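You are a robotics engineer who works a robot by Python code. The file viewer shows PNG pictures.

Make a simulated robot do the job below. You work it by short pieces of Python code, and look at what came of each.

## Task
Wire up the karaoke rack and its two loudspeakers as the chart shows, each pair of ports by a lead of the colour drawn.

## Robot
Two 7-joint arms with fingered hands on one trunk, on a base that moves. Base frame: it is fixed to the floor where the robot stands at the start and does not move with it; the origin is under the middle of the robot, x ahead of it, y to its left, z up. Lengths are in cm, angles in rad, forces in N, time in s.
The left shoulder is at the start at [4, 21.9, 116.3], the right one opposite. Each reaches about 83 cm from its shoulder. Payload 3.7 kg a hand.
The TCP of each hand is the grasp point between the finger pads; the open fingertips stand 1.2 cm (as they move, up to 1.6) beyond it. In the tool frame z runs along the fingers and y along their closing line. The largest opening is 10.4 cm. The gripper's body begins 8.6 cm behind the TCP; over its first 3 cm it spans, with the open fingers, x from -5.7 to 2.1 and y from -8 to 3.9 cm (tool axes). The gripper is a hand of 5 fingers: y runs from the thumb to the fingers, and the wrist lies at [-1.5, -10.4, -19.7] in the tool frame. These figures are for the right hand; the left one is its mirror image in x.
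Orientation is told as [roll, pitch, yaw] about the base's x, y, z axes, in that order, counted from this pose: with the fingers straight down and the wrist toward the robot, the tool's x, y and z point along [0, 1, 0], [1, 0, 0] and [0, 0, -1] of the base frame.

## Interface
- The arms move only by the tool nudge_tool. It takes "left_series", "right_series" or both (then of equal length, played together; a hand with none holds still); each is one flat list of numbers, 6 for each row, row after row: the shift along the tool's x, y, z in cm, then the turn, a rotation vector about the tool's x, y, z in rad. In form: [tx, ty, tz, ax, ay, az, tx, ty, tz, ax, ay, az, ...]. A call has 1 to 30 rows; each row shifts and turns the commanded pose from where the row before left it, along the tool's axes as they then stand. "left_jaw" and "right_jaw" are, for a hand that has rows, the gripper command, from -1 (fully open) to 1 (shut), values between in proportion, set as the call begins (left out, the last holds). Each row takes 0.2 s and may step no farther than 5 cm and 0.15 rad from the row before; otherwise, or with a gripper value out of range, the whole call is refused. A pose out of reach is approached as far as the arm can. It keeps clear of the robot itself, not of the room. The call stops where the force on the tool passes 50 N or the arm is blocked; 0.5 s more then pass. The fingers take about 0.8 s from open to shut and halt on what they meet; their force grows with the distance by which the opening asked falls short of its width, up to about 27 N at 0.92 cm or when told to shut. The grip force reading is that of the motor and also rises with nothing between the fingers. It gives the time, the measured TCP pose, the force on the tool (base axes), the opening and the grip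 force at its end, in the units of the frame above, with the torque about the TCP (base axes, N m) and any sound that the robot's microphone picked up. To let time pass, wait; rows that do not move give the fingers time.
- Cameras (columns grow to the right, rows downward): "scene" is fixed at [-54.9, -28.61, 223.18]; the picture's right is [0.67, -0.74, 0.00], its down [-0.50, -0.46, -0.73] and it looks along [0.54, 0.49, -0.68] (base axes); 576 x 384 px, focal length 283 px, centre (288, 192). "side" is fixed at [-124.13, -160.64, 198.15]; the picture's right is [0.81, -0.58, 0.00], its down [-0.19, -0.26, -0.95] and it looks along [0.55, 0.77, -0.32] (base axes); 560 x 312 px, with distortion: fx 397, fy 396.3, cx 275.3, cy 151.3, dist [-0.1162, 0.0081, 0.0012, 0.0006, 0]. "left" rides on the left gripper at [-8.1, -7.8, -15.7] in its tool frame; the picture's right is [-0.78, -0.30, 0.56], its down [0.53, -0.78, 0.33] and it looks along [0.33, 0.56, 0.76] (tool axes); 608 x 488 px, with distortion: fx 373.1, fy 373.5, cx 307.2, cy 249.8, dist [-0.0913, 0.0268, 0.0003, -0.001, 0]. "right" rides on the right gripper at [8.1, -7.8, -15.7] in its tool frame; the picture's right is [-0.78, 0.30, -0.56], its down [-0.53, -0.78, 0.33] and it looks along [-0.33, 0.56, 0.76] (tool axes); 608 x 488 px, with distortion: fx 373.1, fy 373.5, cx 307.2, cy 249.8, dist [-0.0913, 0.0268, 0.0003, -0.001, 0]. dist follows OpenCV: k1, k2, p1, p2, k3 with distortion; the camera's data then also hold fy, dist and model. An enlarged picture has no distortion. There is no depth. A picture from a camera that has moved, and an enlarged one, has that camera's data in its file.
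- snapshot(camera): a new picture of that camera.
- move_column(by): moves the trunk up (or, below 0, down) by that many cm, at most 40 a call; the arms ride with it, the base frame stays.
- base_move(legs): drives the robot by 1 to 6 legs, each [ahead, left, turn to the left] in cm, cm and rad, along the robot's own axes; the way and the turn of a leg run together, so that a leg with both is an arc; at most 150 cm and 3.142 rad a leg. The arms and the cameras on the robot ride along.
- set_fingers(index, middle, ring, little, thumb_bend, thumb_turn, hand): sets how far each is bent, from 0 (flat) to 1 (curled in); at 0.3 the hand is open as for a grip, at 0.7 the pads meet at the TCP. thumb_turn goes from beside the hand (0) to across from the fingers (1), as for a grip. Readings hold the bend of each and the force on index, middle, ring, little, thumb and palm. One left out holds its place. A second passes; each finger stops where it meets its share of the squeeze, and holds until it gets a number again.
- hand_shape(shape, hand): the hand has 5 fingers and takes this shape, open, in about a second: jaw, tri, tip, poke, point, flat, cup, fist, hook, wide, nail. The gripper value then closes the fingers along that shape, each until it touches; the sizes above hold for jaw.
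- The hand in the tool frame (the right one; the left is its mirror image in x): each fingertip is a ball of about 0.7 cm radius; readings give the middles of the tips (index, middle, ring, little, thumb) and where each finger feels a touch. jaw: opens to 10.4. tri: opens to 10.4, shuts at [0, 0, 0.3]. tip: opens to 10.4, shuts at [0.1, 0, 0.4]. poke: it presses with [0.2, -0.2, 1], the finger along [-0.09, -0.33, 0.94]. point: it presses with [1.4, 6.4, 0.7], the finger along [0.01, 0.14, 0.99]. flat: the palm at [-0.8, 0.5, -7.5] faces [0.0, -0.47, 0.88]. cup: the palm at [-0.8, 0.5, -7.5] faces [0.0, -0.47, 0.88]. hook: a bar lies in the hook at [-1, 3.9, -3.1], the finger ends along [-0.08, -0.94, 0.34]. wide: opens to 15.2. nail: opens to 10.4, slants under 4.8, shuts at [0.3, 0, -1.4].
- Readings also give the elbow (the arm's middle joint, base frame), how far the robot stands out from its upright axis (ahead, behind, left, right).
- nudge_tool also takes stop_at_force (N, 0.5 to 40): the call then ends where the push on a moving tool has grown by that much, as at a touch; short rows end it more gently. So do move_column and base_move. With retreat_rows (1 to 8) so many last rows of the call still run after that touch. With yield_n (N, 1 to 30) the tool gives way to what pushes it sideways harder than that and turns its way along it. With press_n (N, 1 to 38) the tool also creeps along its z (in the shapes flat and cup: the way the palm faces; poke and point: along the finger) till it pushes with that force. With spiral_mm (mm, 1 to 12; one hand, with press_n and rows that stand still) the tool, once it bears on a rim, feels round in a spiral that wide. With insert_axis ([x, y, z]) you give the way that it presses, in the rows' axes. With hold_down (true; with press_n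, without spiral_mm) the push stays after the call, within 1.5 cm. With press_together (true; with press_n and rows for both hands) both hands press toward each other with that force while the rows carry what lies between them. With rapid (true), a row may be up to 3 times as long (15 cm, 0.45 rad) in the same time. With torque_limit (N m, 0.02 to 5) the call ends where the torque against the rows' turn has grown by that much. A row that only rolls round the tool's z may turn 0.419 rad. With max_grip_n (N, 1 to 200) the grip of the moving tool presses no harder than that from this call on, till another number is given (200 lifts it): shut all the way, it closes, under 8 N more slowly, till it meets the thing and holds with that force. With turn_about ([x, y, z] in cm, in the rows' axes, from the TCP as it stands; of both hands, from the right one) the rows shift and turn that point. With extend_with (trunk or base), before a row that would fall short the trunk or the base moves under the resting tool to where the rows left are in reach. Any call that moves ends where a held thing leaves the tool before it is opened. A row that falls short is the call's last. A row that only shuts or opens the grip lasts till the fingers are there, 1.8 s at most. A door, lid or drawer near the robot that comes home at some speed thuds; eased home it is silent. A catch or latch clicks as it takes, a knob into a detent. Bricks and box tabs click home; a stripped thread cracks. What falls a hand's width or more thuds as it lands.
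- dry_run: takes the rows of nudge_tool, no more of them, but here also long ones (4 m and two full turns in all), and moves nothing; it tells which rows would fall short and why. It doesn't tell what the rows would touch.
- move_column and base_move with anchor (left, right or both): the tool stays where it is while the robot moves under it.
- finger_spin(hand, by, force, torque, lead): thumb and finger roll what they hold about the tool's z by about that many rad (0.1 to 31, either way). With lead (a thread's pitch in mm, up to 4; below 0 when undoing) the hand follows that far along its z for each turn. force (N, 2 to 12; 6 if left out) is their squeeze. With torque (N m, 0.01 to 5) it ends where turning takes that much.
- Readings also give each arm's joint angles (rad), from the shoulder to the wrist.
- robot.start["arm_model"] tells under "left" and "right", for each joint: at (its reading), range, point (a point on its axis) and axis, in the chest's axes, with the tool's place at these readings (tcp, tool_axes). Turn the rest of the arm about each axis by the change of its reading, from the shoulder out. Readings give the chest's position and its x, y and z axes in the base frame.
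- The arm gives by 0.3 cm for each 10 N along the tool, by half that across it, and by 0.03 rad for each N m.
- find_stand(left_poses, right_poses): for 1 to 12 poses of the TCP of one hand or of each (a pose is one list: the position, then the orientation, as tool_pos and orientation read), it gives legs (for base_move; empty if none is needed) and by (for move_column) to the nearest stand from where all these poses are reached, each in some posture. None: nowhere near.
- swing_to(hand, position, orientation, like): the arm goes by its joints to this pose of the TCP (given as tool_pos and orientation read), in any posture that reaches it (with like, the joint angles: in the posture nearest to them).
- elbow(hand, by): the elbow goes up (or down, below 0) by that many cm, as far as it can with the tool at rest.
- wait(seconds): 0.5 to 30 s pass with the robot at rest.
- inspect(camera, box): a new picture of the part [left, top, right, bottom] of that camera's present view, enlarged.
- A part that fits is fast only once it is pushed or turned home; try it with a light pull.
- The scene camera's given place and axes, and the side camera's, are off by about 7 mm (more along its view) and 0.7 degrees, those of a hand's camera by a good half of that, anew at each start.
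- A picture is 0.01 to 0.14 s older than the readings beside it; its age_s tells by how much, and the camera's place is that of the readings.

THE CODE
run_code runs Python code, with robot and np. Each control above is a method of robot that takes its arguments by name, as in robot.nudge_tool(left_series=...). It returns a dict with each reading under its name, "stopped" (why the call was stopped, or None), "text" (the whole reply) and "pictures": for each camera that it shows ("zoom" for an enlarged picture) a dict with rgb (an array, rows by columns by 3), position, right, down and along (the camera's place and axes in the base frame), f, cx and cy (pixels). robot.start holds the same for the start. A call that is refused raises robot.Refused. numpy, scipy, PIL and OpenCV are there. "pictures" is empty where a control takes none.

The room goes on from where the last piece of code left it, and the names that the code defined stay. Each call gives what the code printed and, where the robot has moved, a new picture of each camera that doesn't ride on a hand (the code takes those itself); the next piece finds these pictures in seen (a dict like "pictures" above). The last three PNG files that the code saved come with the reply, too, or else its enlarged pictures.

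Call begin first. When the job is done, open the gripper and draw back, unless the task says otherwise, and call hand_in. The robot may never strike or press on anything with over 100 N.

Request:
begin()

```text
The code runs in /workdir/runs/start0.
time_s: 0.0
left_tool_pos: [43.41, 25.99, 124.67]
left_orientation: [-0.001, 0.004, 0.0]
left_wrist_force: [-0.5, 0.3, -0.2]
left_torque: [-0.04, 0.0, 0.02]
left_gripper_width: 10.36
left_finger_force: 0.0
left_shape: jaw
left_bend: [0.3, 0.3, 0.3, 0.3, 0.3, 0.97]
left_finger forces: [0.0, 0.0, 0.0, 0.1, 0.0, 0.0]
left_fingertips: [[-0.62, 5.81, 0.34], [1.12, 5.87, 0.47], [2.79, 6.04, -0.01], [4.33, 5.72, -1.88], [-0.01, -5.91, 0.18]]
left_joint angles: [-0.183, 2.325, 0.721, 1.815, 2.002, -1.23, 0.71]
left_elbow: [9.82, 44.07, 138.36]
right_tool_pos: [47.54, -14.37, 127.5]
right_orientation: [0.0, 0.002, 0.0]
right_wrist_force: [-0.1, -0.3, -0.4]
right_torque: [0.01, -0.01, 0.01]
right_gripper_width: 10.37
right_finger_force: 0.1
right_shape: jaw
right_bend: [0.3, 0.3, 0.3, 0.3, 0.3, 0.97]
right_finger forces: [0.0, 0.0, 0.0, 0.1, 0.0, 0.1]
right_fingertips: [[0.65, 5.82, 0.33], [-1.15, 5.92, 0.36], [-2.86, 5.89, -0.01], [-4.3, 5.71, -1.94], [0.01, -5.89, 0.27]]
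right_joint angles: [2.429, 0.62, -1.723, 1.59, -1.398, 1.541, -2.185]
right_elbow: [21.95, -38.75, 136.53]
trunk travel left (down, up): [-40.0, 7.1]
robot x, y, heading: [0.12, 0.36, 0.001]
stands out: [55.2, 34.4, 52.2, 45.7]
chest position: [0.15, 0.16, 116.27]
chest axes: [[1.0, 0.0, -0.0014], [0.0, 1.0, -0.0005], [0.0014, 0.0005, 1.0]]
at 0 s; pictures: scene, side
```

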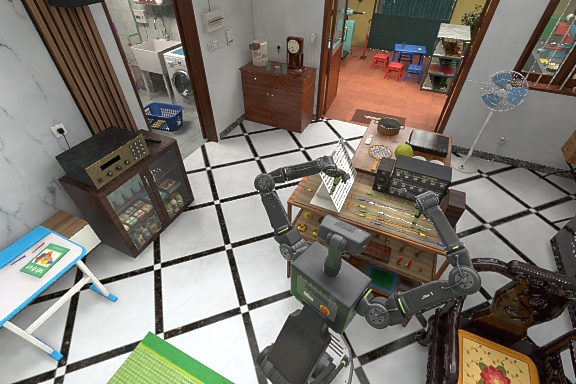

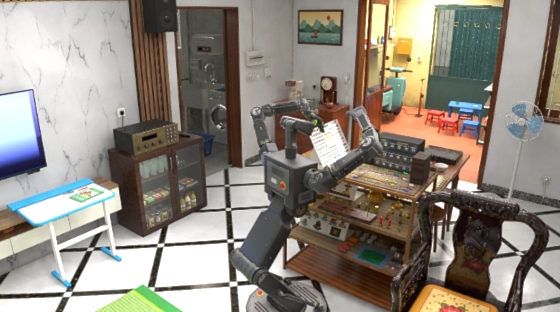

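```python
from PIL import Image
import json
print(robot.start.keys())
print(robot.start['arm_model'])
def save(p,name):
    Image.fromarray(np.asarray(p['rgb']).astype(np.uint8)).save(name)
r=robot.inspect(camera='scene',box=[290,110,490,270]); print(r['text']); save(r['pictures']['zoom'],'a.png')
r=robot.snapshot(camera='left'); save(r['pictures']['left'],'b.png'); print({k:v for k,v in r['pictures']['left'].items() if k!='rgb'})
r=robot.snapshot(camera='right'); save(r['pictures']['right'],'c.png')
```

```text
dict_keys(['stopped', 'text', 'time_s', 'left_tool_pos', 'left_orientation', 'left_wrist_force', 'left_torque', 'left_gripper_width', 'left_finger_force', 'left_shape', 'left_bend', 'left_finger forces', 'left_fingertips', 'left_joint angles', 'left_elbow', 'right_tool_pos', 'right_orientation', 'right_wrist_force', 'right_torque', 'right_gripper_width', 'right_finger_force', 'right_shape', 'right_bend', 'right_finger forces', 'right_fingertips', 'right_joint angles', 'right_elbow', 'trunk travel left (down, up)', 'robot x, y, heading', 'stands out', 'chest position', 'chest axes', 'pictures', 'arm_model'])
{'left': {'at': [-0.18274, 2.32478, 0.71995, 1.81479, 2.00154, -1.22993, 0.70965], 'range': [[-1.15192, 2.96706], [-0.40143, 2.56563], [-2.56563, 2.56563], [0.03491, 2.51327], [-2.86234, 2.86234], [-2.00713, 2.00713], [-3.00197, 3.00197]], 'point': [[3.84, 15.01, 0.07], [3.84, 21.86, 0.07], [5.01, 28.79, 6.49], [9.41, 44.07, 22.12], [17.28, 39.51, 25.13], [32.65, 27.28, 28.4], [35.96, 27.28, 24.01]], 'axis': [[0.0, -1.0, -0.0005], [0.9836, 0.0001, -0.1803], [-0.1234, -0.7286, -0.6737], [0.5498, 0.515, -0.6577], [-0.7719, 0.6142, -0.1643], [-0.5197, -0.7584, -0.3933], [-0.6032, -0.0003, 0.7976]], 'slides': [False, False, False, False, False, False, False], 'tcp':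 [43.13, 25.79, 8.69], 'tool_axes': [[0.0001, 1.0, 0.0004], [1.0, -0.0001, 0.0017], [0.0017, 0.0004, -1.0]]}, 'right': {'at': [2.42915, 0.61959, -1.72212, 1.58965, -1.39853, 1.54113, -2.1855], 'range': [[-1.15192, 2.96706], [-0.40143, 2.56563], [-2.56563, 2.56563], [0.03491, 2.51327], [-2.86234, 2.86234], [-2.00713, 2.00713], [-3.00197, 3.00197]], 'point': [[3.84, -15.12, 0.06], [3.84, -21.97, 0.05], [8.9, -27.5, 5.92], [21.67, -38.79, 20.28], [27.24, -32.28, 24.58], [36.77, -16.05, 31.05], [40.09, -16.04, 26.66]], 'axis': [[0.0, -1.0, -0.0005], [0.7576, 0.0003, -0.6527], [0.5314, -0.581, 0.6165], [-0.6918, 0.1224, 0.7116], [0.4788, 0.8154, 0.3253], [-0.6511, 0.5784, -0.4915], [0.6029, 0.0007, -0.7978]], 'slides': [False, False, False, False, False, False, False], 'tcp': [47.25, -14.53, 11.34], 'tool_axes': [[0.0012, 1.0, 0.0018], [1.0, -0.0012, 0.0013], [0.0013, 0.0018, -1.0]]}}
2.40 times; it has an f, cx and cy of its own
{'position': array([ 35.74,  17.81, 140.6 ]), 'right': array([-0.2945, -0.777 , -0.5565]), 'down': array([-0.7777,  0.5332, -0.3329]), 'along': array([ 0.5553,  0.3348, -0.7613]), 'f': 373.1, 'cx': 307.2, 'cy': 249.8, 'fy': 373.5, 'dist': array([-0.0913,  0.0268,  0.0003, -0.001 ,  0.    ]), 'model': 'radial', 'age_s': 0.092}
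at 0 s; pictures: a.png, b.png, c.png
```

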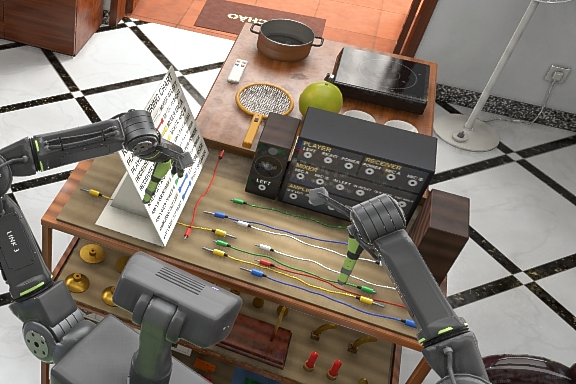

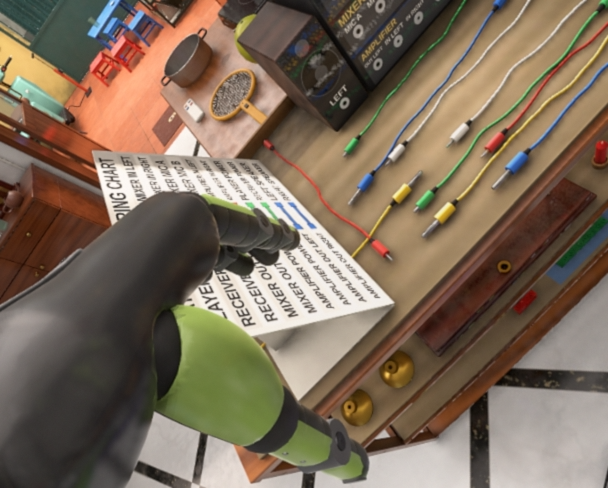

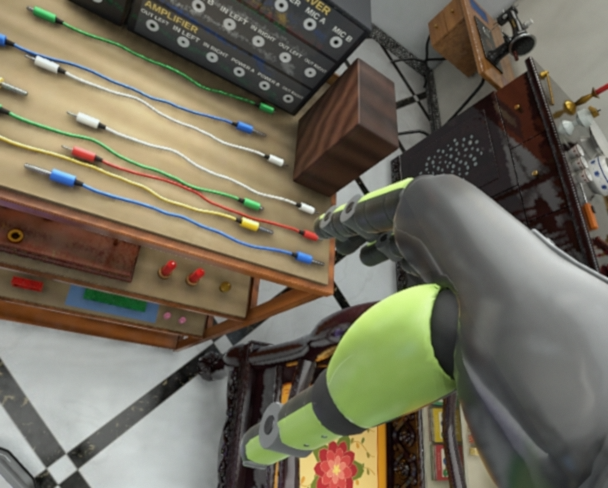

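```python
r=robot.inspect(camera='scene',box=[315,132,375,212]); print(r['text']); save(r['pictures']['zoom'],'a.png'); print(r['pictures']['zoom']['rgb'].shape)
r=robot.inspect(camera='scene',box=[368,140,468,215]); save(r['pictures']['zoom'],'b.png')
r=robot.inspect(camera='side',box=[300,110,370,180]); save(r['pictures']['zoom'],'c.png')
```

```text
4.80 times; it has an f, cx and cy of its own
(384, 576, 3)
at 0 s; pictures: a.png, b.png, c.png
```

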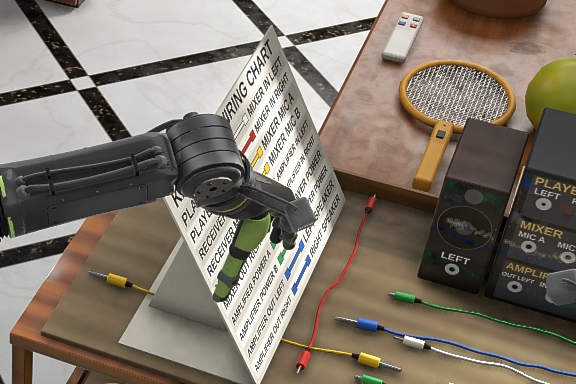

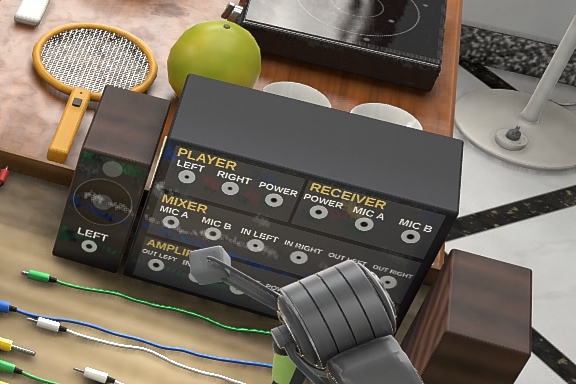

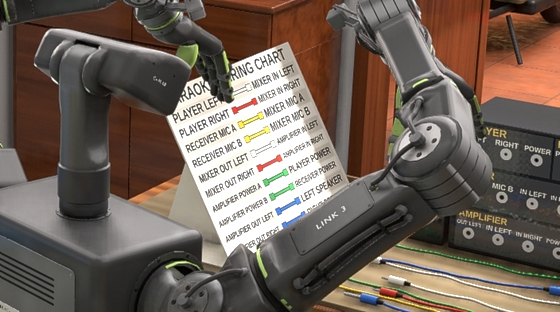

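```python
import time, cv2
from scipy.spatial.transform import Rotation as Rot
R0=np.array([[0,1,0],[1,0,0],[0,0,-1.]]).T
def o2R(o): return Rot.from_euler('xyz',o).as_matrix()@R0
def R2o(R): return Rot.from_matrix(R@R0.T).as_euler('xyz')
def ray(p,u,v):
    fy=p.get('fy',p['f'])
    if p.get('dist') is not None and np.any(np.asarray(p['dist'])!=0):
        K=np.array([[p['f'],0,p['cx']],[0,fy,p['cy']],[0,0,1.]])
        x,y=cv2.undistortPoints(np.array([[[u,v]]],float),K,np.asarray(p['dist'],float))[0,0]
    else: x,y=(u-p['cx'])/p['f'],(v-p['cy'])/fy
    d=np.asarray(p['along'])+x*np.asarray(p['right'])+y*np.asarray(p['down'])
    return np.asarray(p['position'],float),d/np.linalg.norm(d)
def proj(p,X):
    X=np.atleast_2d(X)-np.asarray(p['position'])
    z=X@p['along']; x=X@p['right']/z; y=X@p['down']/z
    if p.get('dist') is not None:
        k1,k2,p1,p2,k3=p['dist']; r2=x*x+y*y; s=1+k1*r2+k2*r2*r2+k3*r2**3
        x,y=x*s+2*p1*x*y+p2*(r2+2*x*x), y*s+p1*(r2+2*y*y)+2*p2*x*y
    return np.squeeze(np.stack([p['f']*x+p['cx'],p.get('fy',p['f'])*y+p['cy']],1))
def onz(p,u,v,z):
    o,d=ray(p,u,v); return o+d*(z-o[2])/d[2]
def tri(rays):
    A=np.zeros((3,3));b=np.zeros(3)
    for o,d in rays:
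        M=np.eye(3)-np.outer(d,d);A+=M;b+=M@o
    X=np.linalg.solve(A,b)
    return X,[float(np.linalg.norm(np.cross(X-o,d))) for o,d in rays]
np.set_printoptions(precision=2,suppress=True,linewidth=160)
PL=robot.snapshot(camera='left')['pictures']['left']; PR=robot.snapshot(camera='right')['pictures']['right']
# green plug left end, white, blue
for a,b in [((351,145),(42,17)),((397,153),(46,64)),((460,133),(87,121)),((517,163),(62,178)),((496,142),(84,155))]:
    print(tri([ray(PL,*a),ray(PR,*b)]))
r=robot.inspect(camera='side',box=[370,120,450,190]); save(r['pictures']['zoom'],'a.png')
r=robot.inspect(camera='right',box=[130,0,410,200]); save(r['pictures']['zoom'],'b.png')
r=robot.inspect(camera='left',box=[230,120,470,400]); save(r['pictures']['zoom'],'c.png')
```

```text
(array([80.76, 23.41, 96.39]), [0.24958562746013208, 0.24958562746010993])
(array([74.24, 18.2 , 96.14]), [0.5738991584348485, 0.5738991584348468])
(array([70.53,  9.68, 96.01]), [0.4934680717304761, 0.493468071730479])
(array([61.55,  6.96, 96.14]), [0.486307566045256, 0.48630756604523756])
(array([66.02,  7.04, 95.9 ]), [0.48868230794086687, 0.4886823079408662])
at 0 s; pictures: a.png, b.png, c.png
```

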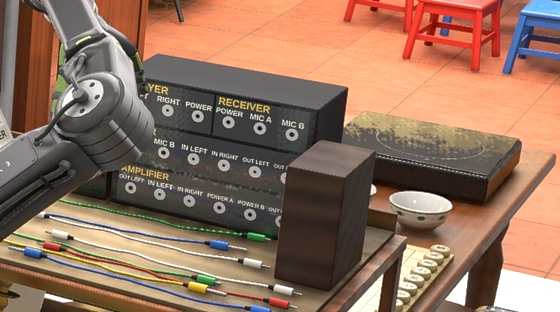

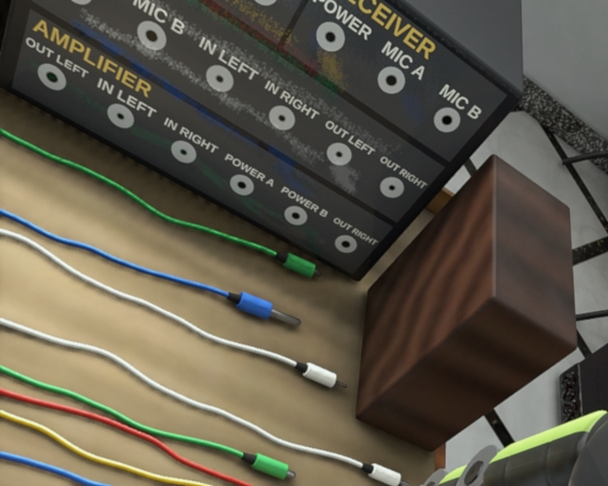

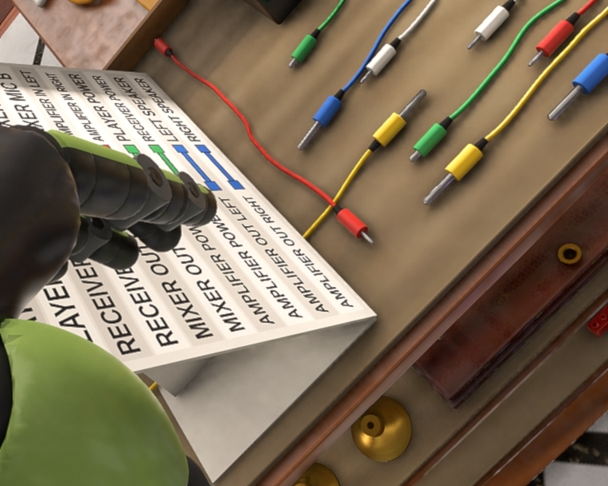

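```python
Z=95.3
for n,uv in dict(spk_near_left=(304,181),spk_far_left=(297,120),spk_near_right=(328,197),rackR=(293,114),tray_corner=(333,291)).items():
    print(n,onz(PR,*uv,Z))
for n,uv in dict(chartnear=(394,305),chartfar=(278,161),chartback=(299,401),spkL=(337,131),corner=(255,483)).items():
    print(n,onz(PL,*uv,Z))
S=robot.start['pictures']['scene']; SD=robot.start['pictures']['side']
print(tri([ray(PL,93,152),ray(S,345,141)]))
print(tri([ray(PR,359,59),ray(S,441.5,187.5)]))
print(robot.dry_run(right_series=[0,10,0,0,0,0])['text'])
```

```text
spk_near_left [ 87.13 -21.69  95.3 ]
spk_far_left [ 99.32 -15.21  95.3 ]
spk_near_right [ 87.62 -27.3   95.3 ]
rackR [ 99.98 -13.94  95.3 ]
tray_corner [ 70.72 -34.34  95.3 ]
chartnear [53.57 28.98 95.3 ]
chartfar [90.02 36.87 95.3 ]
chartback [48.14 47.01 95.3 ]
spkL [86.36 24.33 95.3 ]
corner [40.55 57.83 95.3 ]
(array([ 81.18,  48.13, 124.62]), [0.9812349752600109, 0.9812349752599852])
(array([ 84.76, -13.5 , 120.51]), [0.025231341075595517, 0.025231341075592138])
every row is in reach
right fingertips at the last pose, as now bent (base frame): [[63.3, -13.9, 127.2], [63.4, -15.6, 127.1], [63.4, -17.3, 127.5], [63.2, -18.8, 129.4], [51.6, -14.5, 127.3]]
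at 0 s; pictures: scene, side
```

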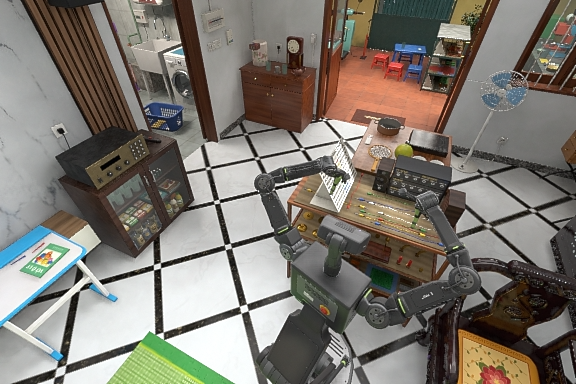

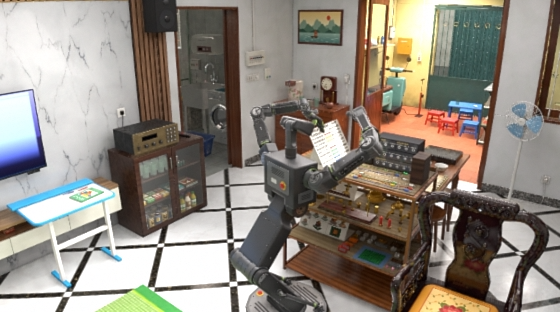

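```python
ST={'r':robot.start}
def upd(r):
    if 'left_tool_pos' in r: ST['r']=r
    return r
def pose(h):
    r=ST['r']; return np.array(r[h+'_tool_pos'],float),o2R(r[h+'_orientation'])
def rows_to(p0,Ra,p1,Rb,step=4.0,astep=0.12,nmin=1):
    rv=Rot.from_matrix(Ra.T@Rb).as_rotvec()
    n=int(max(nmin,np.ceil(np.linalg.norm(p1-p0)/step),np.ceil(np.linalg.norm(rv)/astep)))
    rows=[];R=Ra.copy();dR=Rot.from_rotvec(rv/n).as_matrix()
    for i in range(n):
        rows.append(list(R.T@((p1-p0)/n))+list(rv/n)); R=R@dR
    return rows
def flat(rows): return [float(x) for r in rows for x in r]
def brief(r,h):
    print(h,'t=%.1f'%r['time_s'],'stop:',r['stopped'],'pos',np.array(r[h+'_tool_pos']),'ori',np.round(r[h+'_orientation'],3).tolist(),'F',np.array(r[h+'_wrist_force']),'w',r[h+'_gripper_width'],'gf',r[h+'_finger_force'])
    for l in r['text'].split('\n'):
        k=l.split(':')[0]
        if not (k.startswith('left_') or k.startswith('right_') or k in ('time_s','trunk travel left (down, up)','robot x, y, heading','stands out','chest position','chest axes')): print('   |',l)
def path_rows(h,wps,step=4.0,astep=0.12):
    p,R=pose(h);rows=[]
    for w in wps:
        p1=np.array(w[0],float) if w[0] is not None else p; R1=w[1] if w[1] is not None else R
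        rows+=rows_to(p,R,p1,R1,step,astep); p,R=p1,R1
    return rows
def go(h,p=None,R=None,step=4.0,astep=0.12,wps=None,jaw=None,quiet=False,**kw):
    rows=path_rows(h,wps or [(p,R)],step,astep)
    while rows:
        a={h+'_series':flat(rows[:30])}; rows=rows[30:]
        if jaw is not None: a[h+'_jaw']=jaw
        r=upd(robot.nudge_tool(**a,**kw))
        if r['stopped']: break
    if not quiet or r['stopped']: brief(r,h)
    return r
def dry(h,p=None,R=None,wps=None,step=8,astep=0.25):
    rows=path_rows(h,wps or [(p,R)],step,astep)
    t=robot.dry_run(**{h+'_series':flat(rows[:30])})['text']
    return '\n'.join(l for l in t.split('\n') if 'fingertips at' not in l)
CAM={'right':dict(p=np.array([8.1,-7.8,-15.7])),'left':dict(p=np.array([-8.1,-7.8,-15.7]))}
for h,P in (('left',PL),('right',PR)):
    p,R=pose(h)
    C=R.T@np.stack([P['right'],P['down'],P['along']],1)
    u,s,vt=np.linalg.svd(C); CAM[h]['R']=u@vt; CAM[h]['p']=R.T@(P['position']-p); print(CAM[h])
def campose(h,cpos,target,Rnear=None,roll=0):
    # tool pose putting camera at cpos looking at target, with the least turn from Rnear
    if Rnear is None: Rnear=pose(h)[1]
    a=Rnear@CAM[h]['R'][:,2]; b=np.array(target,float)-cpos; b/=np.linalg.norm(b)
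    ax=np.cross(a,b); ang=np.arctan2(np.linalg.norm(ax),a@b)
    R=Rot.from_rotvec(b*roll).as_matrix()@Rot.from_rotvec(ax/np.linalg.norm(ax)*ang).as_matrix()@Rnear
    return np.array(cpos)-R@CAM[h]['p'],R
PICS=[]
def snap(h,name=None,box=None):
    if box is None: P=robot.snapshot(camera=h)['pictures'][h]
    else: P=robot.inspect(camera=h,box=[float(b) for b in box])['pictures']['zoom']
    P=dict(P); P['h']=h
    if h in ('left','right'): P['tool']=pose(h)
    PICS.append(P)
    if name: save(P,name)
    return P
for n,uv,z in [('chair arm front',(447,310),65),('chair back',(480,268),100),('chair seat',(462,335),45),('chair arm2',(430,350),65)]:
    print(n,onz(S,*uv,z))
print(tri([ray(S,476,264),ray(SD,427,196)]))
p,R=campose('right',np.array([66,-10,150.]),[82,-8,95]); print(p,R2o(R),dry('right',p,R))
```

```text
{'p': array([ -8.2 ,  -7.73, -15.89]), 'R': array([[-0.78,  0.53,  0.34],
       [-0.29, -0.78,  0.56],
       [ 0.56,  0.34,  0.76]])}
{'p': array([  8.21,  -7.73, -15.72]), 'R': array([[-0.78, -0.53, -0.33],
       [ 0.3 , -0.78,  0.56],
       [-0.56,  0.33,  0.76]])}
chair arm front [ 58.54 -46.94  65.  ]
chair back [ 65.82 -47.16 100.  ]
chair seat [ 63.54 -61.5   45.  ]
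chair arm2 [ 31.6  -48.19  65.  ]
(array([ 66.6 , -45.16, 101.13]), [0.6327656050182578, 0.6327656050182706])
[ 68.3  -11.14 130.82] [0.39 0.31 0.18] right hand would fall short: row 2, 3 (row 2: the arm is stretched; short by 0.7 cm and 0.017 rad; no clear posture reaches the last pose from here; it does with the base 20.0 cm ahead and 0.0 to the left; with extend_with the robot looks for a place from which the rows are in reach)
at 0 s; pictures: scene, side
```

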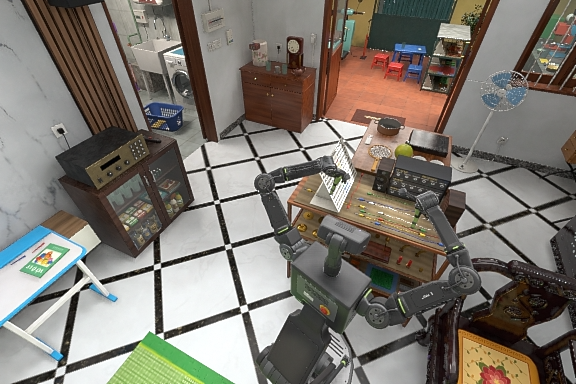

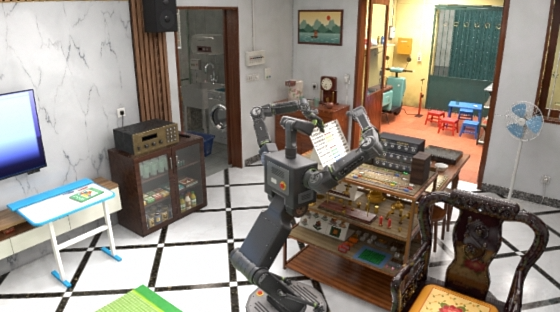

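```python
A=snap('scene','a.png',[240,220,500,384])
B=snap('side','b.png',[220,190,470,312])
```

```text
at 0 s; pictures: a.png, b.png
```

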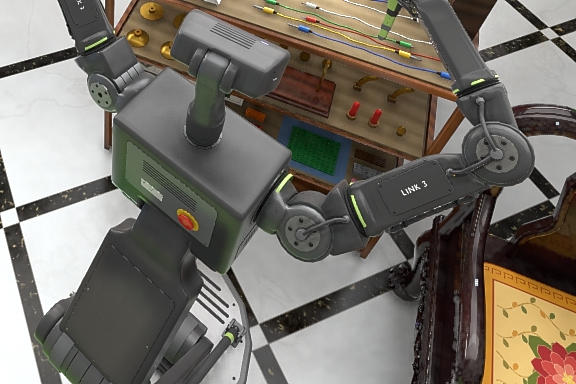

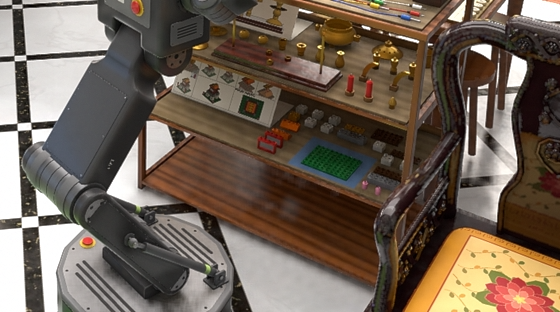

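```python
print('chair foot',onz(A,392,278,3))
for z in (55,65,75): print('arm front',z,onz(B,376,222,z),onz(A,418,380,z),onz(A,440,225,z))
print('trolley leg R',onz(A,362,258,0),'leg L',onz(A,108,148,0),onz(B,140,190,0))
print('base edge',onz(A,250,330,28),onz(B,232,280,28),onz(B,58,280,28))
```

```text
chair foot [ 68.24 -45.     3.  ]
arm front 55 [ 39.37 -47.97  55.  ] [ 21.88 -54.96  55.  ] [ 60.95 -44.9   55.  ]
arm front 65 [ 27.95 -55.84  65.  ] [ 17.31 -53.4   65.  ] [ 54.06 -43.93  65.  ]
arm front 75 [ 16.53 -63.71  75.  ] [ 12.75 -51.83  75.  ] [ 47.18 -42.96  75.  ]
trolley leg R [ 69.25 -34.78   0.  ] leg L [41.34 58.2   0.  ] [44.29 60.64  0.  ]
base edge [ 14.33 -19.74  28.  ] [ 16.33 -19.39  28.  ] [-23.6    9.39  28.  ]
at 0 s; pictures: none, as the robot has not moved
```

```python
r=upd(robot.move_column(by=6)); brief(r,'right')
r=upd(robot.base_move(legs=[[0,0,0.317],[19,-19.5,0]])); print(r['text'])
snap('left','a.png');snap('right','b.png')
```

```text
right t=1.3 stop: None pos [ 47.47 -14.32 133.34] ori [0.0, 0.004, 0.0] F [ 1.4  0.  -0.6] w 10.37 gf 0.1
time_s: 4.8
left_tool_pos: [57.6, 25.39, 130.77]
left_orientation: [-0.001, 0.003, 0.318]
left_wrist_force: [-0.5, -0.3, 0.4]
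left_torque: [0.01, 0.0, 0.01]
left_gripper_width: 10.36
left_finger_force: 0.1
left_shape: jaw
left_bend: [0.3, 0.3, 0.3, 0.3, 0.3, 0.97]
left_finger forces: [0.0, 0.0, 0.0, 0.1, 0.0, 0.1]
left_fingertips: [[-0.62, 5.81, 0.34], [1.12, 5.87, 0.47], [2.79, 6.04, -0.01], [4.33, 5.72, -1.88], [-0.01, -5.91, 0.18]]
left_joint angles: [-0.18, 2.327, 0.717, 1.815, 2.005, -1.23, 0.709]
left_elbow: [19.48, 32.17, 144.86]
right_tool_pos: [74.06, -11.54, 133.45]
right_orientation: [0.001, 0.005, 0.315]
right_wrist_force: [-0.6, -0.7, 0.0]
right_torque: [0.02, 0.01, 0.03]
right_gripper_width: 10.37
right_finger_force: 0.0
right_shape: jaw
right_bend: [0.3, 0.3, 0.3, 0.3, 0.3, 0.97]
right_finger forces: [0.1, 0.0, 0.1, 0.0, 0.0, 0.1]
right_fingertips: [[0.65, 5.82, 0.33], [-1.15, 5.92, 0.36], [-2.86, 5.89, -0.01], [-4.3, 5.71, -1.94], [0.01, -5.89, 0.27]]
right_joint angles: [2.431, 0.62, -1.723, 1.592, -1.396, 1.543, -2.185]
right_elbow: [56.87, -42.64, 142.51]
trunk travel left (down, up): [-46.0, 1.2]
robot x, y, heading: [23.95, -12.69, 0.316]
stands out: [55.3, 29.8, 52.0, 45.8]
chest position: [24.51, -12.6, 122.25]
chest axes: [[0.9501, 0.3119, -0.0028], [-0.3119, 0.9501, 0.0001], [0.0027, 0.0007, 1.0]]
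at 5 s; pictures: scene, side, a.png, b.png
```

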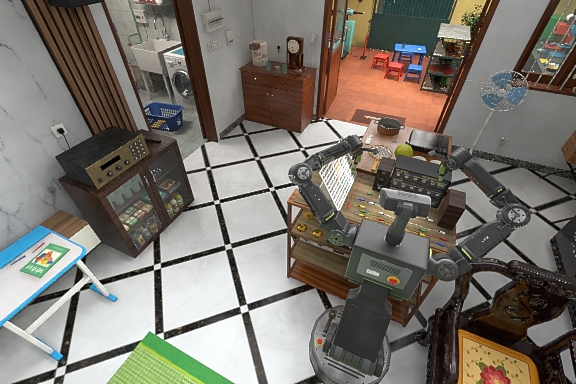

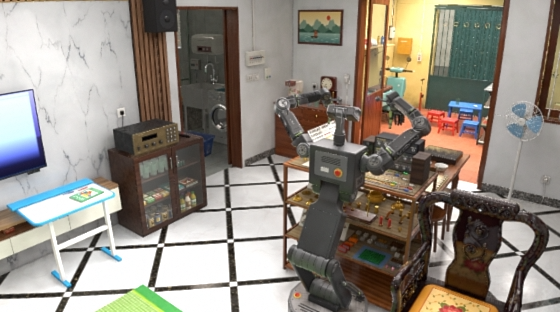

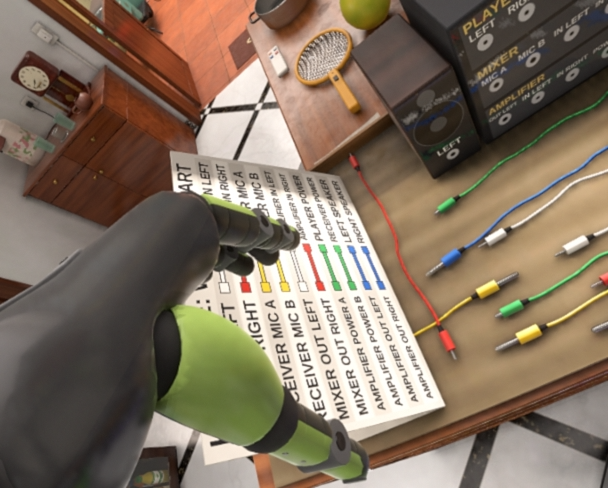

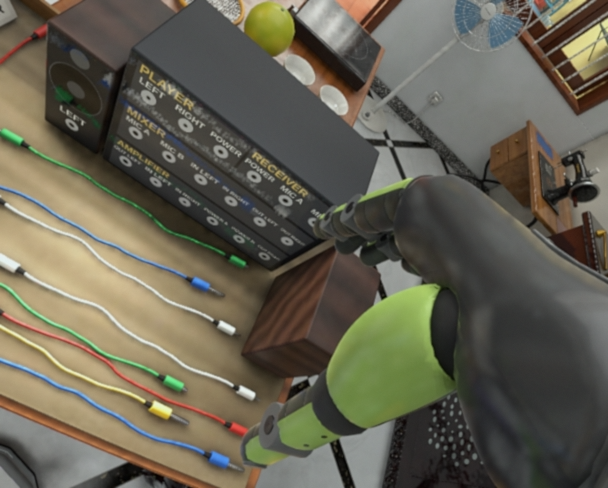

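```python
YAW=0.317
def Rz(a): return Rot.from_euler('z',a).as_matrix()
def Ry(a): return Rot.from_euler('y',a).as_matrix()
def Rx(a): return Rot.from_euler('x',a).as_matrix()
RT=Rz(YAW)
def T2B(p): return np.asarray(p,float)@RT.T
def B2T(p): return np.asarray(p,float)@RT
p,R=campose('right',T2B([62,-28,143.]),T2B([76,-28,95])); print(B2T(p),R2o(R),dry('right',p,R))
r=go('right',p,R); O1=snap('right','a.png')
for c,t in (([92,-50,137.],[84,-50,100]),([88,-55,137.],[84,-50,100]),([88,-45,137.],[84,-50,100])):
    p,R=campose('right',T2B(c),T2B(t)); print(B2T(p),R2o(R),dry('right',p,R))
```

```text
[ 64.29 -29.78 123.87] [0.36 0.31 0.47] every row is in reach
right t=6.6 stop: None pos [ 70.15  -8.39 123.88] ori [0.358, 0.306, 0.474] F [-0.4  0.1 -0.9] w 10.37 gf 0.0
   | right joints allow a turn about the tool's z of: [1.745, -0.698]
[ 84.9  -51.79 119.09] [0.47 0.8  0.53] right hand would fall short: row 3, 4 (row 3: joint 7 at its end (1 is at the shoulder); short by 3.9 cm and 0.07 rad; no clear posture reaches the last pose from here; it does with the base 20.0 cm ahead and 0.0 to the left; with extend_with the robot looks for a place from which the rows are in reach)
[ 82.86 -54.33 118.36] [0.61 0.66 0.63] right hand would fall short: row 3, 4 (row 3: joint 7 at its end (1 is at the shoulder); short by 2.6 cm and 0.035 rad; no clear posture reaches the last pose from here; it does with the base 20.0 cm ahead and 0.0 to the left; with extend_with the robot looks for a place from which the rows are in reach)
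[ 82.82 -49.23 118.84] [0.26 0.71 0.39] right hand would fall short: row 3, 4 (row 3: joint 7 at its end (1 is at the shoulder); short by 0.6 cm and 0.017 rad; no clear posture reaches the last pose from here; it does with the base 20.0 cm ahead and 0.0 to the left; with extend_with the robot looks for a place from which the rows are in reach)
at 7 s; pictures: scene, side, a.png
```

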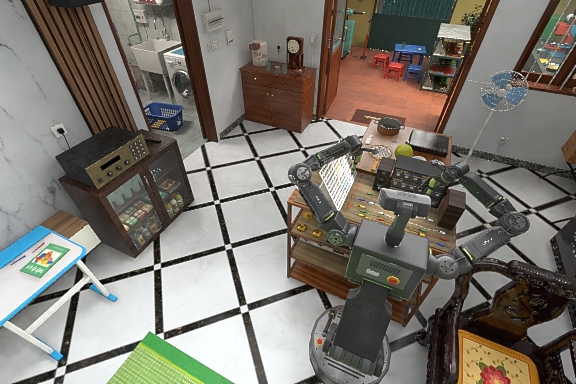

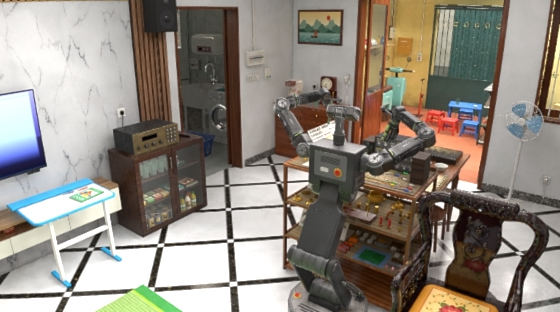

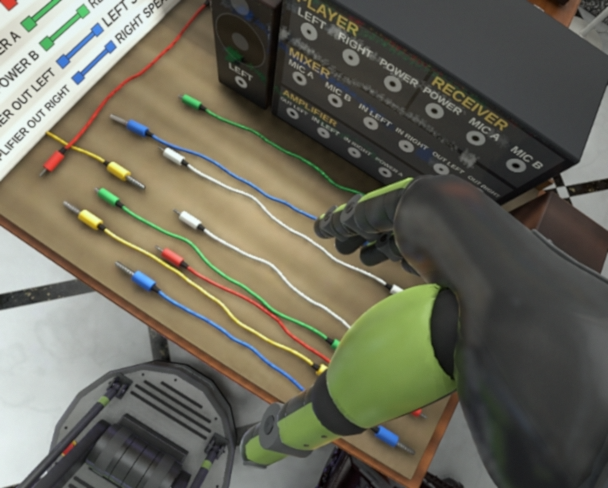

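```python
from scipy.optimize import least_squares
AM=robot.start['arm_model']
def rodr(a,t):
    K=np.array([[0,-a[2],a[1]],[a[2],0,-a[0]],[-a[1],a[0],0]]); return np.eye(3)+np.sin(t)*K+(1-np.cos(t))*K@K
ARM={}
for h in ('left','right'):
    m=AM[h]; ax=np.array(m['axis']); ax/=np.linalg.norm(ax,axis=1)[:,None]
    u,s,vt=np.linalg.svd(np.array(m['tool_axes']).T)
    ARM[h]=dict(q0=np.array(m['at']),ax=ax,pt=np.array(m['point']),tcp=np.array(m['tcp']),R=u@vt,lo=np.array(m['range'])[:,0],hi=np.array(m['range'])[:,1])
def chest():
    r=ST['r']; return np.array(r['chest position'],float),np.array(r['chest axes'],float).T
def fk(h,q,ch=None,full=False):
    A=ARM[h]; cp,cR=ch if ch is not None else chest()
    R=cR.copy(); t=cp.copy(); pts=[];axs=[]
    for i in range(7):
        pts.append(R@A['pt'][i]+t); axs.append(R@A['ax'][i])
        Ri=rodr(A['ax'][i],q[i]-A['q0'][i]); t=t+R@(A['pt'][i]-Ri@A['pt'][i]); R=R@Ri
    p=R@A['tcp']+t; RR=R@A['R']
    return (p,RR,np.array(pts),np.array(axs)) if full else (p,RR)
def ik(h,p,R,q,ch=None,it=60,mid=0.02):
    A=ARM[h]; q=np.array(q,float); c=(A['lo']+A['hi'])/2; w=(A['hi']-A['lo'])/2
    for k in range(it):
        pp,RR,pts,axs=fk(h,q,ch,True)
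        e=np.r_[(p-pp)/30,Rot.from_matrix(R@RR.T).as_rotvec()]
        J=np.vstack([np.cross(axs,pp-pts).T/30,axs.T])
        Ji=J.T@np.linalg.inv(J@J.T+2e-3*np.eye(6))
        dq=Ji@e
        if k<it-12: dq+=(np.eye(7)-np.linalg.pinv(J)@J)@(-mid*10*((q-c)/w)**5)
        n=np.abs(dq).max()
        if n>0.3: dq*=0.3/n
        q=np.clip(q+dq,A['lo']+0.02,A['hi']-0.02)
    pp,RR=fk(h,q,ch)
    return q,np.linalg.norm(p-pp),np.linalg.norm(Rot.from_matrix(R@RR.T).as_rotvec())
def margin(h,q): return float(np.min(np.minimum(q-ARM[h]['lo'],ARM[h]['hi']-q)))
def iks(h,p,R,n=12,ch=None,seed=0):
    rg=np.random.default_rng(seed);A=ARM[h];out=[]
    for k in range(n):
        q0=np.array(ST['r'][h+'_joint angles']) if k==0 else A['lo']+(A['hi']-A['lo'])*(0.1+0.8*rg.random(7))
        q,e,a=ik(h,p,R,q0,ch)
        if e<0.1 and a<0.01 and not any(np.abs(q-o).max()<0.4 for o in out): out.append(q)
    return sorted(out,key=lambda q:-margin(h,q))
for h in ('left','right'):
    q=np.array(ST['r'][h+'_joint angles']); p,R,pts,axs=fk(h,q,full=True); print(q,p-pose(h)[0],R2o(R)); print((pts-p)@R,axs[6]@R)
t=time.time()
for c,tg in (([92,-50,137.],[84,-50,100]),([92,-55,137.],[84,-50,100]),([95,-48,130.],[84,-50,100])):
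  for roll in (-1.5,-0.75,0,0.75,1.5):
    p,R=campose('right',T2B(c),T2B(tg),roll=roll)
    s=iks('right',p,R,6); print(c,roll,B2T(p),[(q,round(margin('right',q),2)) for q in s[:2]])
print(time.time()-t)
```

```text
[-0.18  2.33  0.72  1.82  2.   -1.23  0.71] [-0.19 -0.26  0.14] [-0.    0.    0.32]
[[-10.8  -39.21   8.56]
 [ -3.95 -39.22   8.56]
 [  2.98 -38.07   2.14]
 [ 18.27 -33.72 -13.49]
 [ 13.71 -25.84 -16.49]
 [  1.5  -10.45 -19.73]
 [  1.5   -7.14 -15.33]] [-0.  -0.6 -0.8]
[ 2.17  0.74 -1.68  1.69 -1.16  1.35 -2.14] [-0.15 -0.13  0.08] [0.36 0.3  0.47]
[[ -3.32 -38.75  13.45]
 [ -9.77 -39.76  11.39]
 [-14.71 -36.42   3.96]
 [-24.69 -27.45 -13.83]
 [-17.84 -21.44 -16.82]
 [ -1.5  -10.45 -19.73]
 [ -1.49  -7.14 -15.33]] [-0.   0.6  0.8]
[92, -50, 137.0] -1.5 [ 89.51 -53.27 118.09] []
[92, -50, 137.0] -0.75 [ 86.92 -53.46 118.65] []
[92, -50, 137.0] 0 [ 84.9  -51.79 119.09] []
[92, -50, 137.0] 0.75 [ 84.53 -49.16 119.17] []
[92, -50, 137.0] 1.5 [ 86.02 -46.98 118.85] []
[92, -55, 137.0] -1.5 [ 89.57 -55.7  117.82] []
[92, -55, 137.0] -0.75 [ 86.98 -55.98 118.34] []
[92, -55, 137.0] 0 [ 84.95 -54.39 118.99] []
[92, -55, 137.0] 0.75 [ 84.56 -51.8  119.42] []
[92, -55, 137.0] 1.5 [ 86.03 -49.59 119.41] []
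[95, -48, 130.0] -1.5 [ 89.95 -52.48 111.87] []
[95, -48, 130.0] -0.75 [ 87.46 -52.62 112.79] []
[95, -48, 130.0] 0 [ 85.51 -50.91 113.39] []
[95, -48, 130.0] 0.75 [ 85.15 -48.28 113.34] []
[95, -48, 130.0] 1.5 [ 86.57 -46.14 112.68] []
5.696410894393921
at 7 s; pictures: none, as the robot has not moved
```

```python
p,R=campose('right',T2B([68,-46,140.]),T2B([86,-52,95])); print(B2T(p),R2o(R),dry('right',p,R))
r=go('right',p,R); O2=snap('right','a.png')
q0=np.array(ST['r']['right_joint angles'])
res=[]
rg=np.random.default_rng(1)
for k in range(500):
    Rr=RT@Rot.from_euler('xyz',[rg.uniform(-1.2,1.5),rg.uniform(-0.8,1.0),rg.uniform(-1.5,2.0)]).as_matrix()@R0
    c=T2B([rg.uniform(88,98),rg.uniform(-60,-42),rg.uniform(125,140)])
    p=c-Rr@CAM['right']['p']
    if p[2]<120: continue
    d=(Rr@CAM['right']['R']).T@(T2B([85,-50,99])-c); x,y=d[0]/d[2],d[1]/d[2]
    if d[2]<0 or abs(x)>0.7 or abs(y)>0.58 or (x>-0.05 and y>-0.22) : continue
    q,e,a=ik('right',p,Rr,q0,it=30)
    if e<0.2 and a<0.02: res.append((B2T(c)[0],B2T(c),B2T(p),R2o(Rr),q,margin('right',q)))
for x in sorted(res,key=lambda x:-x[0])[:8]: print(x[1:])
```

```text
[ 72.01 -50.14 121.53] [0.23 0.23 0.4 ] every row is in reach
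right t=9.0 stop: None pos [ 83.97 -25.09 121.47] ori [0.231, 0.23, 0.4] F [ 0.   0.7 -0.4] w 10.36 gf 0.1
   | right joints allow a turn about the tool's z of: [1.745, -0.175]
(array([ 89.56, -42.49, 138.7 ]), array([ 79.79, -38.32, 122.52]), array([ 0.02,  0.86, -0.93]), array([ 1.93,  0.15, -1.68,  0.13, -1.24,  1.96, -1.81]), 0.044933475265213296)
(array([ 88.66, -47.74, 138.86]), array([ 87.51, -57.65, 122.28]), array([ 0.11,  0.01, -0.67]), array([ 1.98,  0.42, -1.81,  0.57, -1.84,  1.46, -2.03]), 0.5309102586812177)
at 9 s; pictures: scene, side, a.png
```

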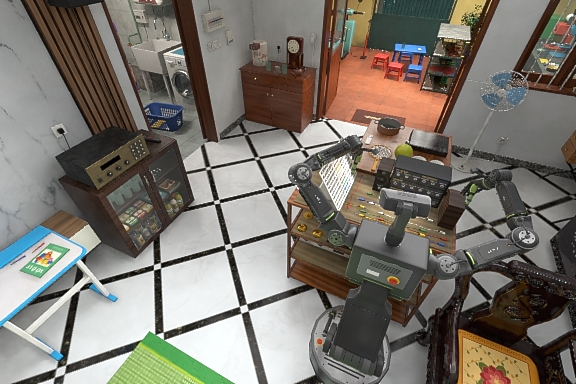

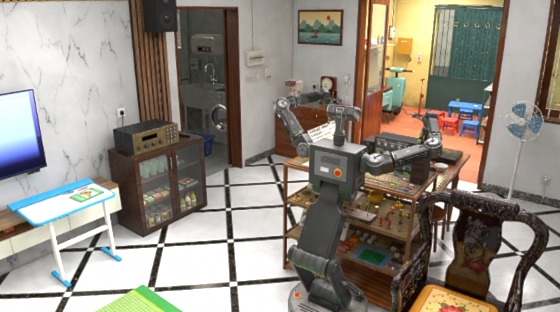

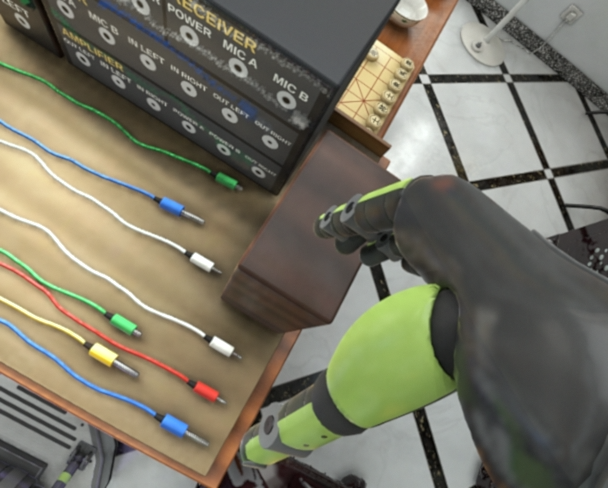

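```python
def TT(*a):
    X,e=tri([ray(P,*uv) for P,uv in a]); return B2T(X),np.round(e,2)
print('far-left top',TT((O2,(329,124)),(PR,(359,59))))
print('near-left top',TT((O2,(240,266)),(PR,(360,127))))
print('near-right top',TT((O2,(331,322)),(PR,(397,150))))
print('near-left bot',TT((O2,(221,298)),(PR,(294,180))))
print('near-right bot',TT((O2,(280,333)),(PR,(328,197))))
print('rack bot right',TT((O2,(277,195)),(PR,(294,114))))
print('rack top right',TT((O2,(338,88)),(O1,(577,160))))
print('T6',TT((O2,(286,101)),(O1,(516,165)),(PR,(336,42))))
print('tray corner',TT((O2,(216,489)),(PR,(333,293))))
```

```text
far-left top (array([ 89.6 , -45.94, 113.21]), array([0.24, 0.24]))
near-left top (array([ 74.64, -45.74, 113.  ]), array([0.12, 0.12]))
near-right top (array([ 74.68, -53.81, 112.54]), array([0.04, 0.04]))
near-left bot (array([ 74.73, -45.4 ,  95.92]), array([0.14, 0.14]))
near-right bot (array([ 74.76, -53.55,  95.12]), array([0.21, 0.21]))
rack bot right (array([ 90.07, -44.56,  95.69]), array([0.27, 0.27]))
rack top right (array([ 89.72, -44.94, 117.55]), array([0., 0.]))
T6 (array([ 89.46, -41.5 , 113.23]), array([0.08, 0.23, 0.3 ]))
tray corner (array([ 56.53, -55.57,  94.26]), array([0.1, 0.1]))
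at 9 s; pictures: none, as the robot has not moved
```

```python
p,R=pose('right'); r=go('right',p+[0,0,5],R)
r=upd(robot.base_move(legs=[[5,-4,0]])); print(r['stopped'],r['robot x, y, heading'],B2T(r['robot x, y, heading']))
q0=np.array(ST['r']['right_joint angles'])
res=[]
for k in range(2500):
    Rr=RT@Rot.from_euler('xyz',[rg.uniform(-1.2,1.5),rg.uniform(-0.8,1.0),rg.uniform(-1.8,1.0)]).as_matrix()@R0
    c=T2B([rg.uniform(94,102),rg.uniform(-60,-46),rg.uniform(122,140)])
    p=c-Rr@CAM['right']['p']
    if p[2]<119 : continue
    d=(Rr@CAM['right']['R']).T@(T2B([89.6,-49.7,100])-c); x,y=d[0]/d[2],d[1]/d[2]
    if d[2]<0 or abs(x)>0.7 or abs(y)>0.55 or (x>-0.1 and y>-0.25) : continue
    q,e,a=ik('right',p,Rr,q0,it=30)
    if e<0.2 and a<0.02: res.append((B2T(c)[0],B2T(c),B2T(p),R2o(Rr),q,margin('right',q)))
res=sorted(res,key=lambda x:-x[0])
for x in res[:8]: print(x[1:])
```

```text
right t=10.1 stop: None pos [ 84.   -25.07 126.63] ori [0.231, 0.23, 0.4] F [-0.4 -0.5  0.1] w 10.36 gf 0.0
   | right joints allow a turn about the tool's z of: [1.571, -0.175]
None [29.99, -14.61, 0.319] [ 23.94 -23.23   0.32]
(array([ 95.01, -49.95, 137.84]), array([ 85.71, -43.52, 122.13]), array([ 0.13,  0.98, -0.86]), array([ 1.91,  0.21, -1.69,  0.13, -1.12,  1.92, -1.83]), 0.08627285393273088)
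(array([ 94.39, -50.69, 139.91]), array([ 88.47, -40.6 , 124.5 ]), array([ 0.01,  0.96, -1.48]), array([ 1.98,  0.27, -1.72,  0.42, -1.08,  1.78, -1.1 ]), 0.23109405131019845)
at 12 s; pictures: scene, side
```

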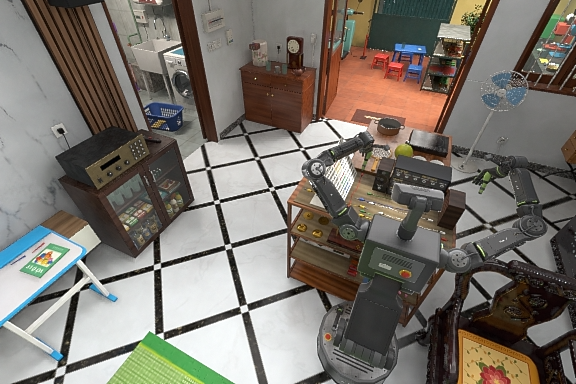

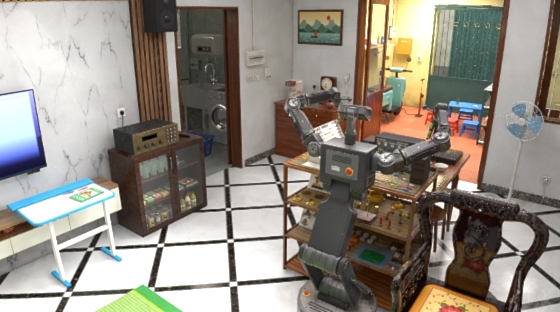

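```python
from scipy.optimize import minimize
def camof(h,p,R): return p+R@CAM[h]['p'],R@CAM[h]['R']
HB=np.array([[x,y,z] for x in (-5.8,2.4) for y in (-6.8,7.4) for z in (-12.9,1.1)])
tg=T2B([89.6,-49.7,100])
def cost(q):
    p,R=fk('right',q); c,C=camof('right',p,R); d=C.T@(tg-c); x,y=d[0]/d[2],d[1]/d[2]
    ct=B2T(c); graz=(ct[0]-89.6)/np.linalg.norm(tg-c)
    pen=max(0,abs(x+0.38)-0.28)**2+max(0,abs(y)-0.48)**2+(d[2]<0)*5
    zz=(HB@R.T+p)[:,2].min(); pen+=(max(0,120-zz)/10)**2+(max(0,ct[1]+47)/10)**2
    return -graz+10*pen+0.002*np.sum((q-q0)**2)
A=ARM['right']; best=[]
for k in range(8):
    s=minimize(cost,np.clip(res[k%2][4]+rg.normal(0,0.3,7),A['lo']+.1,A['hi']-.1),bounds=list(zip(A['lo']+0.12,A['hi']-0.12)))
    p,R=fk('right',s.x); best.append((s.fun,s.x)); print(round(s.fun,3),s.x,B2T(camof('right',p,R)[0]),B2T(p),R2o(R))
qb=min(best,key=lambda x:x[0])[1]; p,R=fk('right',qb); print(dry('right',p,R))
```

```text
-0.182 [ 1.92  0.07 -2.07  0.16 -1.71  1.72 -1.82] [ 96.66 -46.99 136.76] [ 89.99 -56.07 121.04] [ 0.   -0.   -1.07]
49.503 [ 1.45 -0.03  1.06  0.15  1.75 -0.92  1.7 ] [ 99.69 -48.89 113.86] [105.03 -47.37 132.39] [-2.42 -0.23  1.47]
-0.181 [ 1.93  0.06 -2.21  0.15 -1.57  1.71 -1.82] [ 96.66 -46.99 136.76] [ 89.98 -56.07 121.04] [ 0.   -0.   -1.07]
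-0.077 [ 2.02  0.13 -1.95  0.15 -0.85  1.89 -1.01] [ 93.38 -51.99 141.29] [ 88.04 -40.3  126.82] [-0.17  0.96 -1.81]
-0.181 [ 1.93  0.06 -2.21  0.15 -1.57  1.71 -1.82] [ 96.66 -46.99 136.76] [ 89.98 -56.07 121.04] [ 0.   -0.   -1.07]
-0.181 [ 1.94  0.06 -2.34  0.16 -1.44  1.7  -1.82] [ 96.66 -46.98 136.76] [ 89.97 -56.05 121.03] [ 0.   -0.   -1.07]
-0.181 [ 1.92  0.07 -2.1   0.15 -1.68  1.71 -1.83] [ 96.68 -46.97 136.75] [ 90.11 -56.14 121.02] [ 0.   -0.   -1.06]
-0.181 [ 1.9   0.08 -1.79  0.16 -1.98  1.74 -1.83] [ 96.66 -46.99 136.76] [ 89.98 -56.07 121.04] [ 0.   -0.   -1.07]
every row is in reach
at 12 s; pictures: scene, side
```

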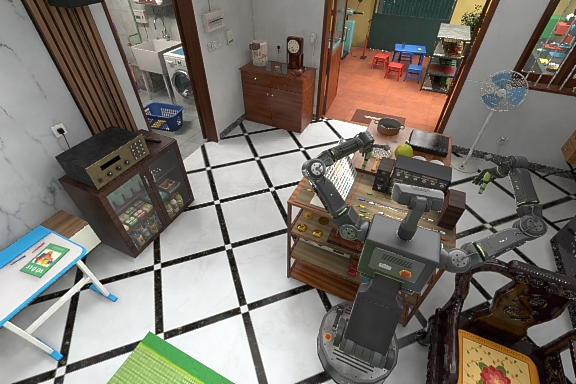

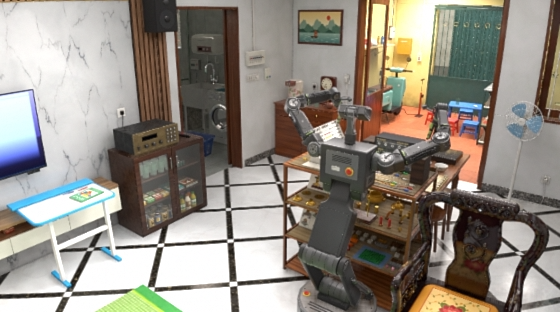

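```python
p=p+T2B([-1,0,1.0]); r=go('right',p,R); O3=snap('right','a.png')
u,v=proj(O3,T2B([89.6,-49.7,104])); snap('right','b.png',[max(0,u-90),max(0,v-75),u+90,v+75])
```

```text
right t=15.2 stop: None pos [101.72 -25.32 122.1 ] ori [0.001, -0.001, -1.074] F [ 0.5 -0.5 -0.3] w 10.36 gf 0.1
   | right joints allow a turn about the tool's z of: [0.0, -1.396]
at 15 s; pictures: scene, side, a.png, b.png
```

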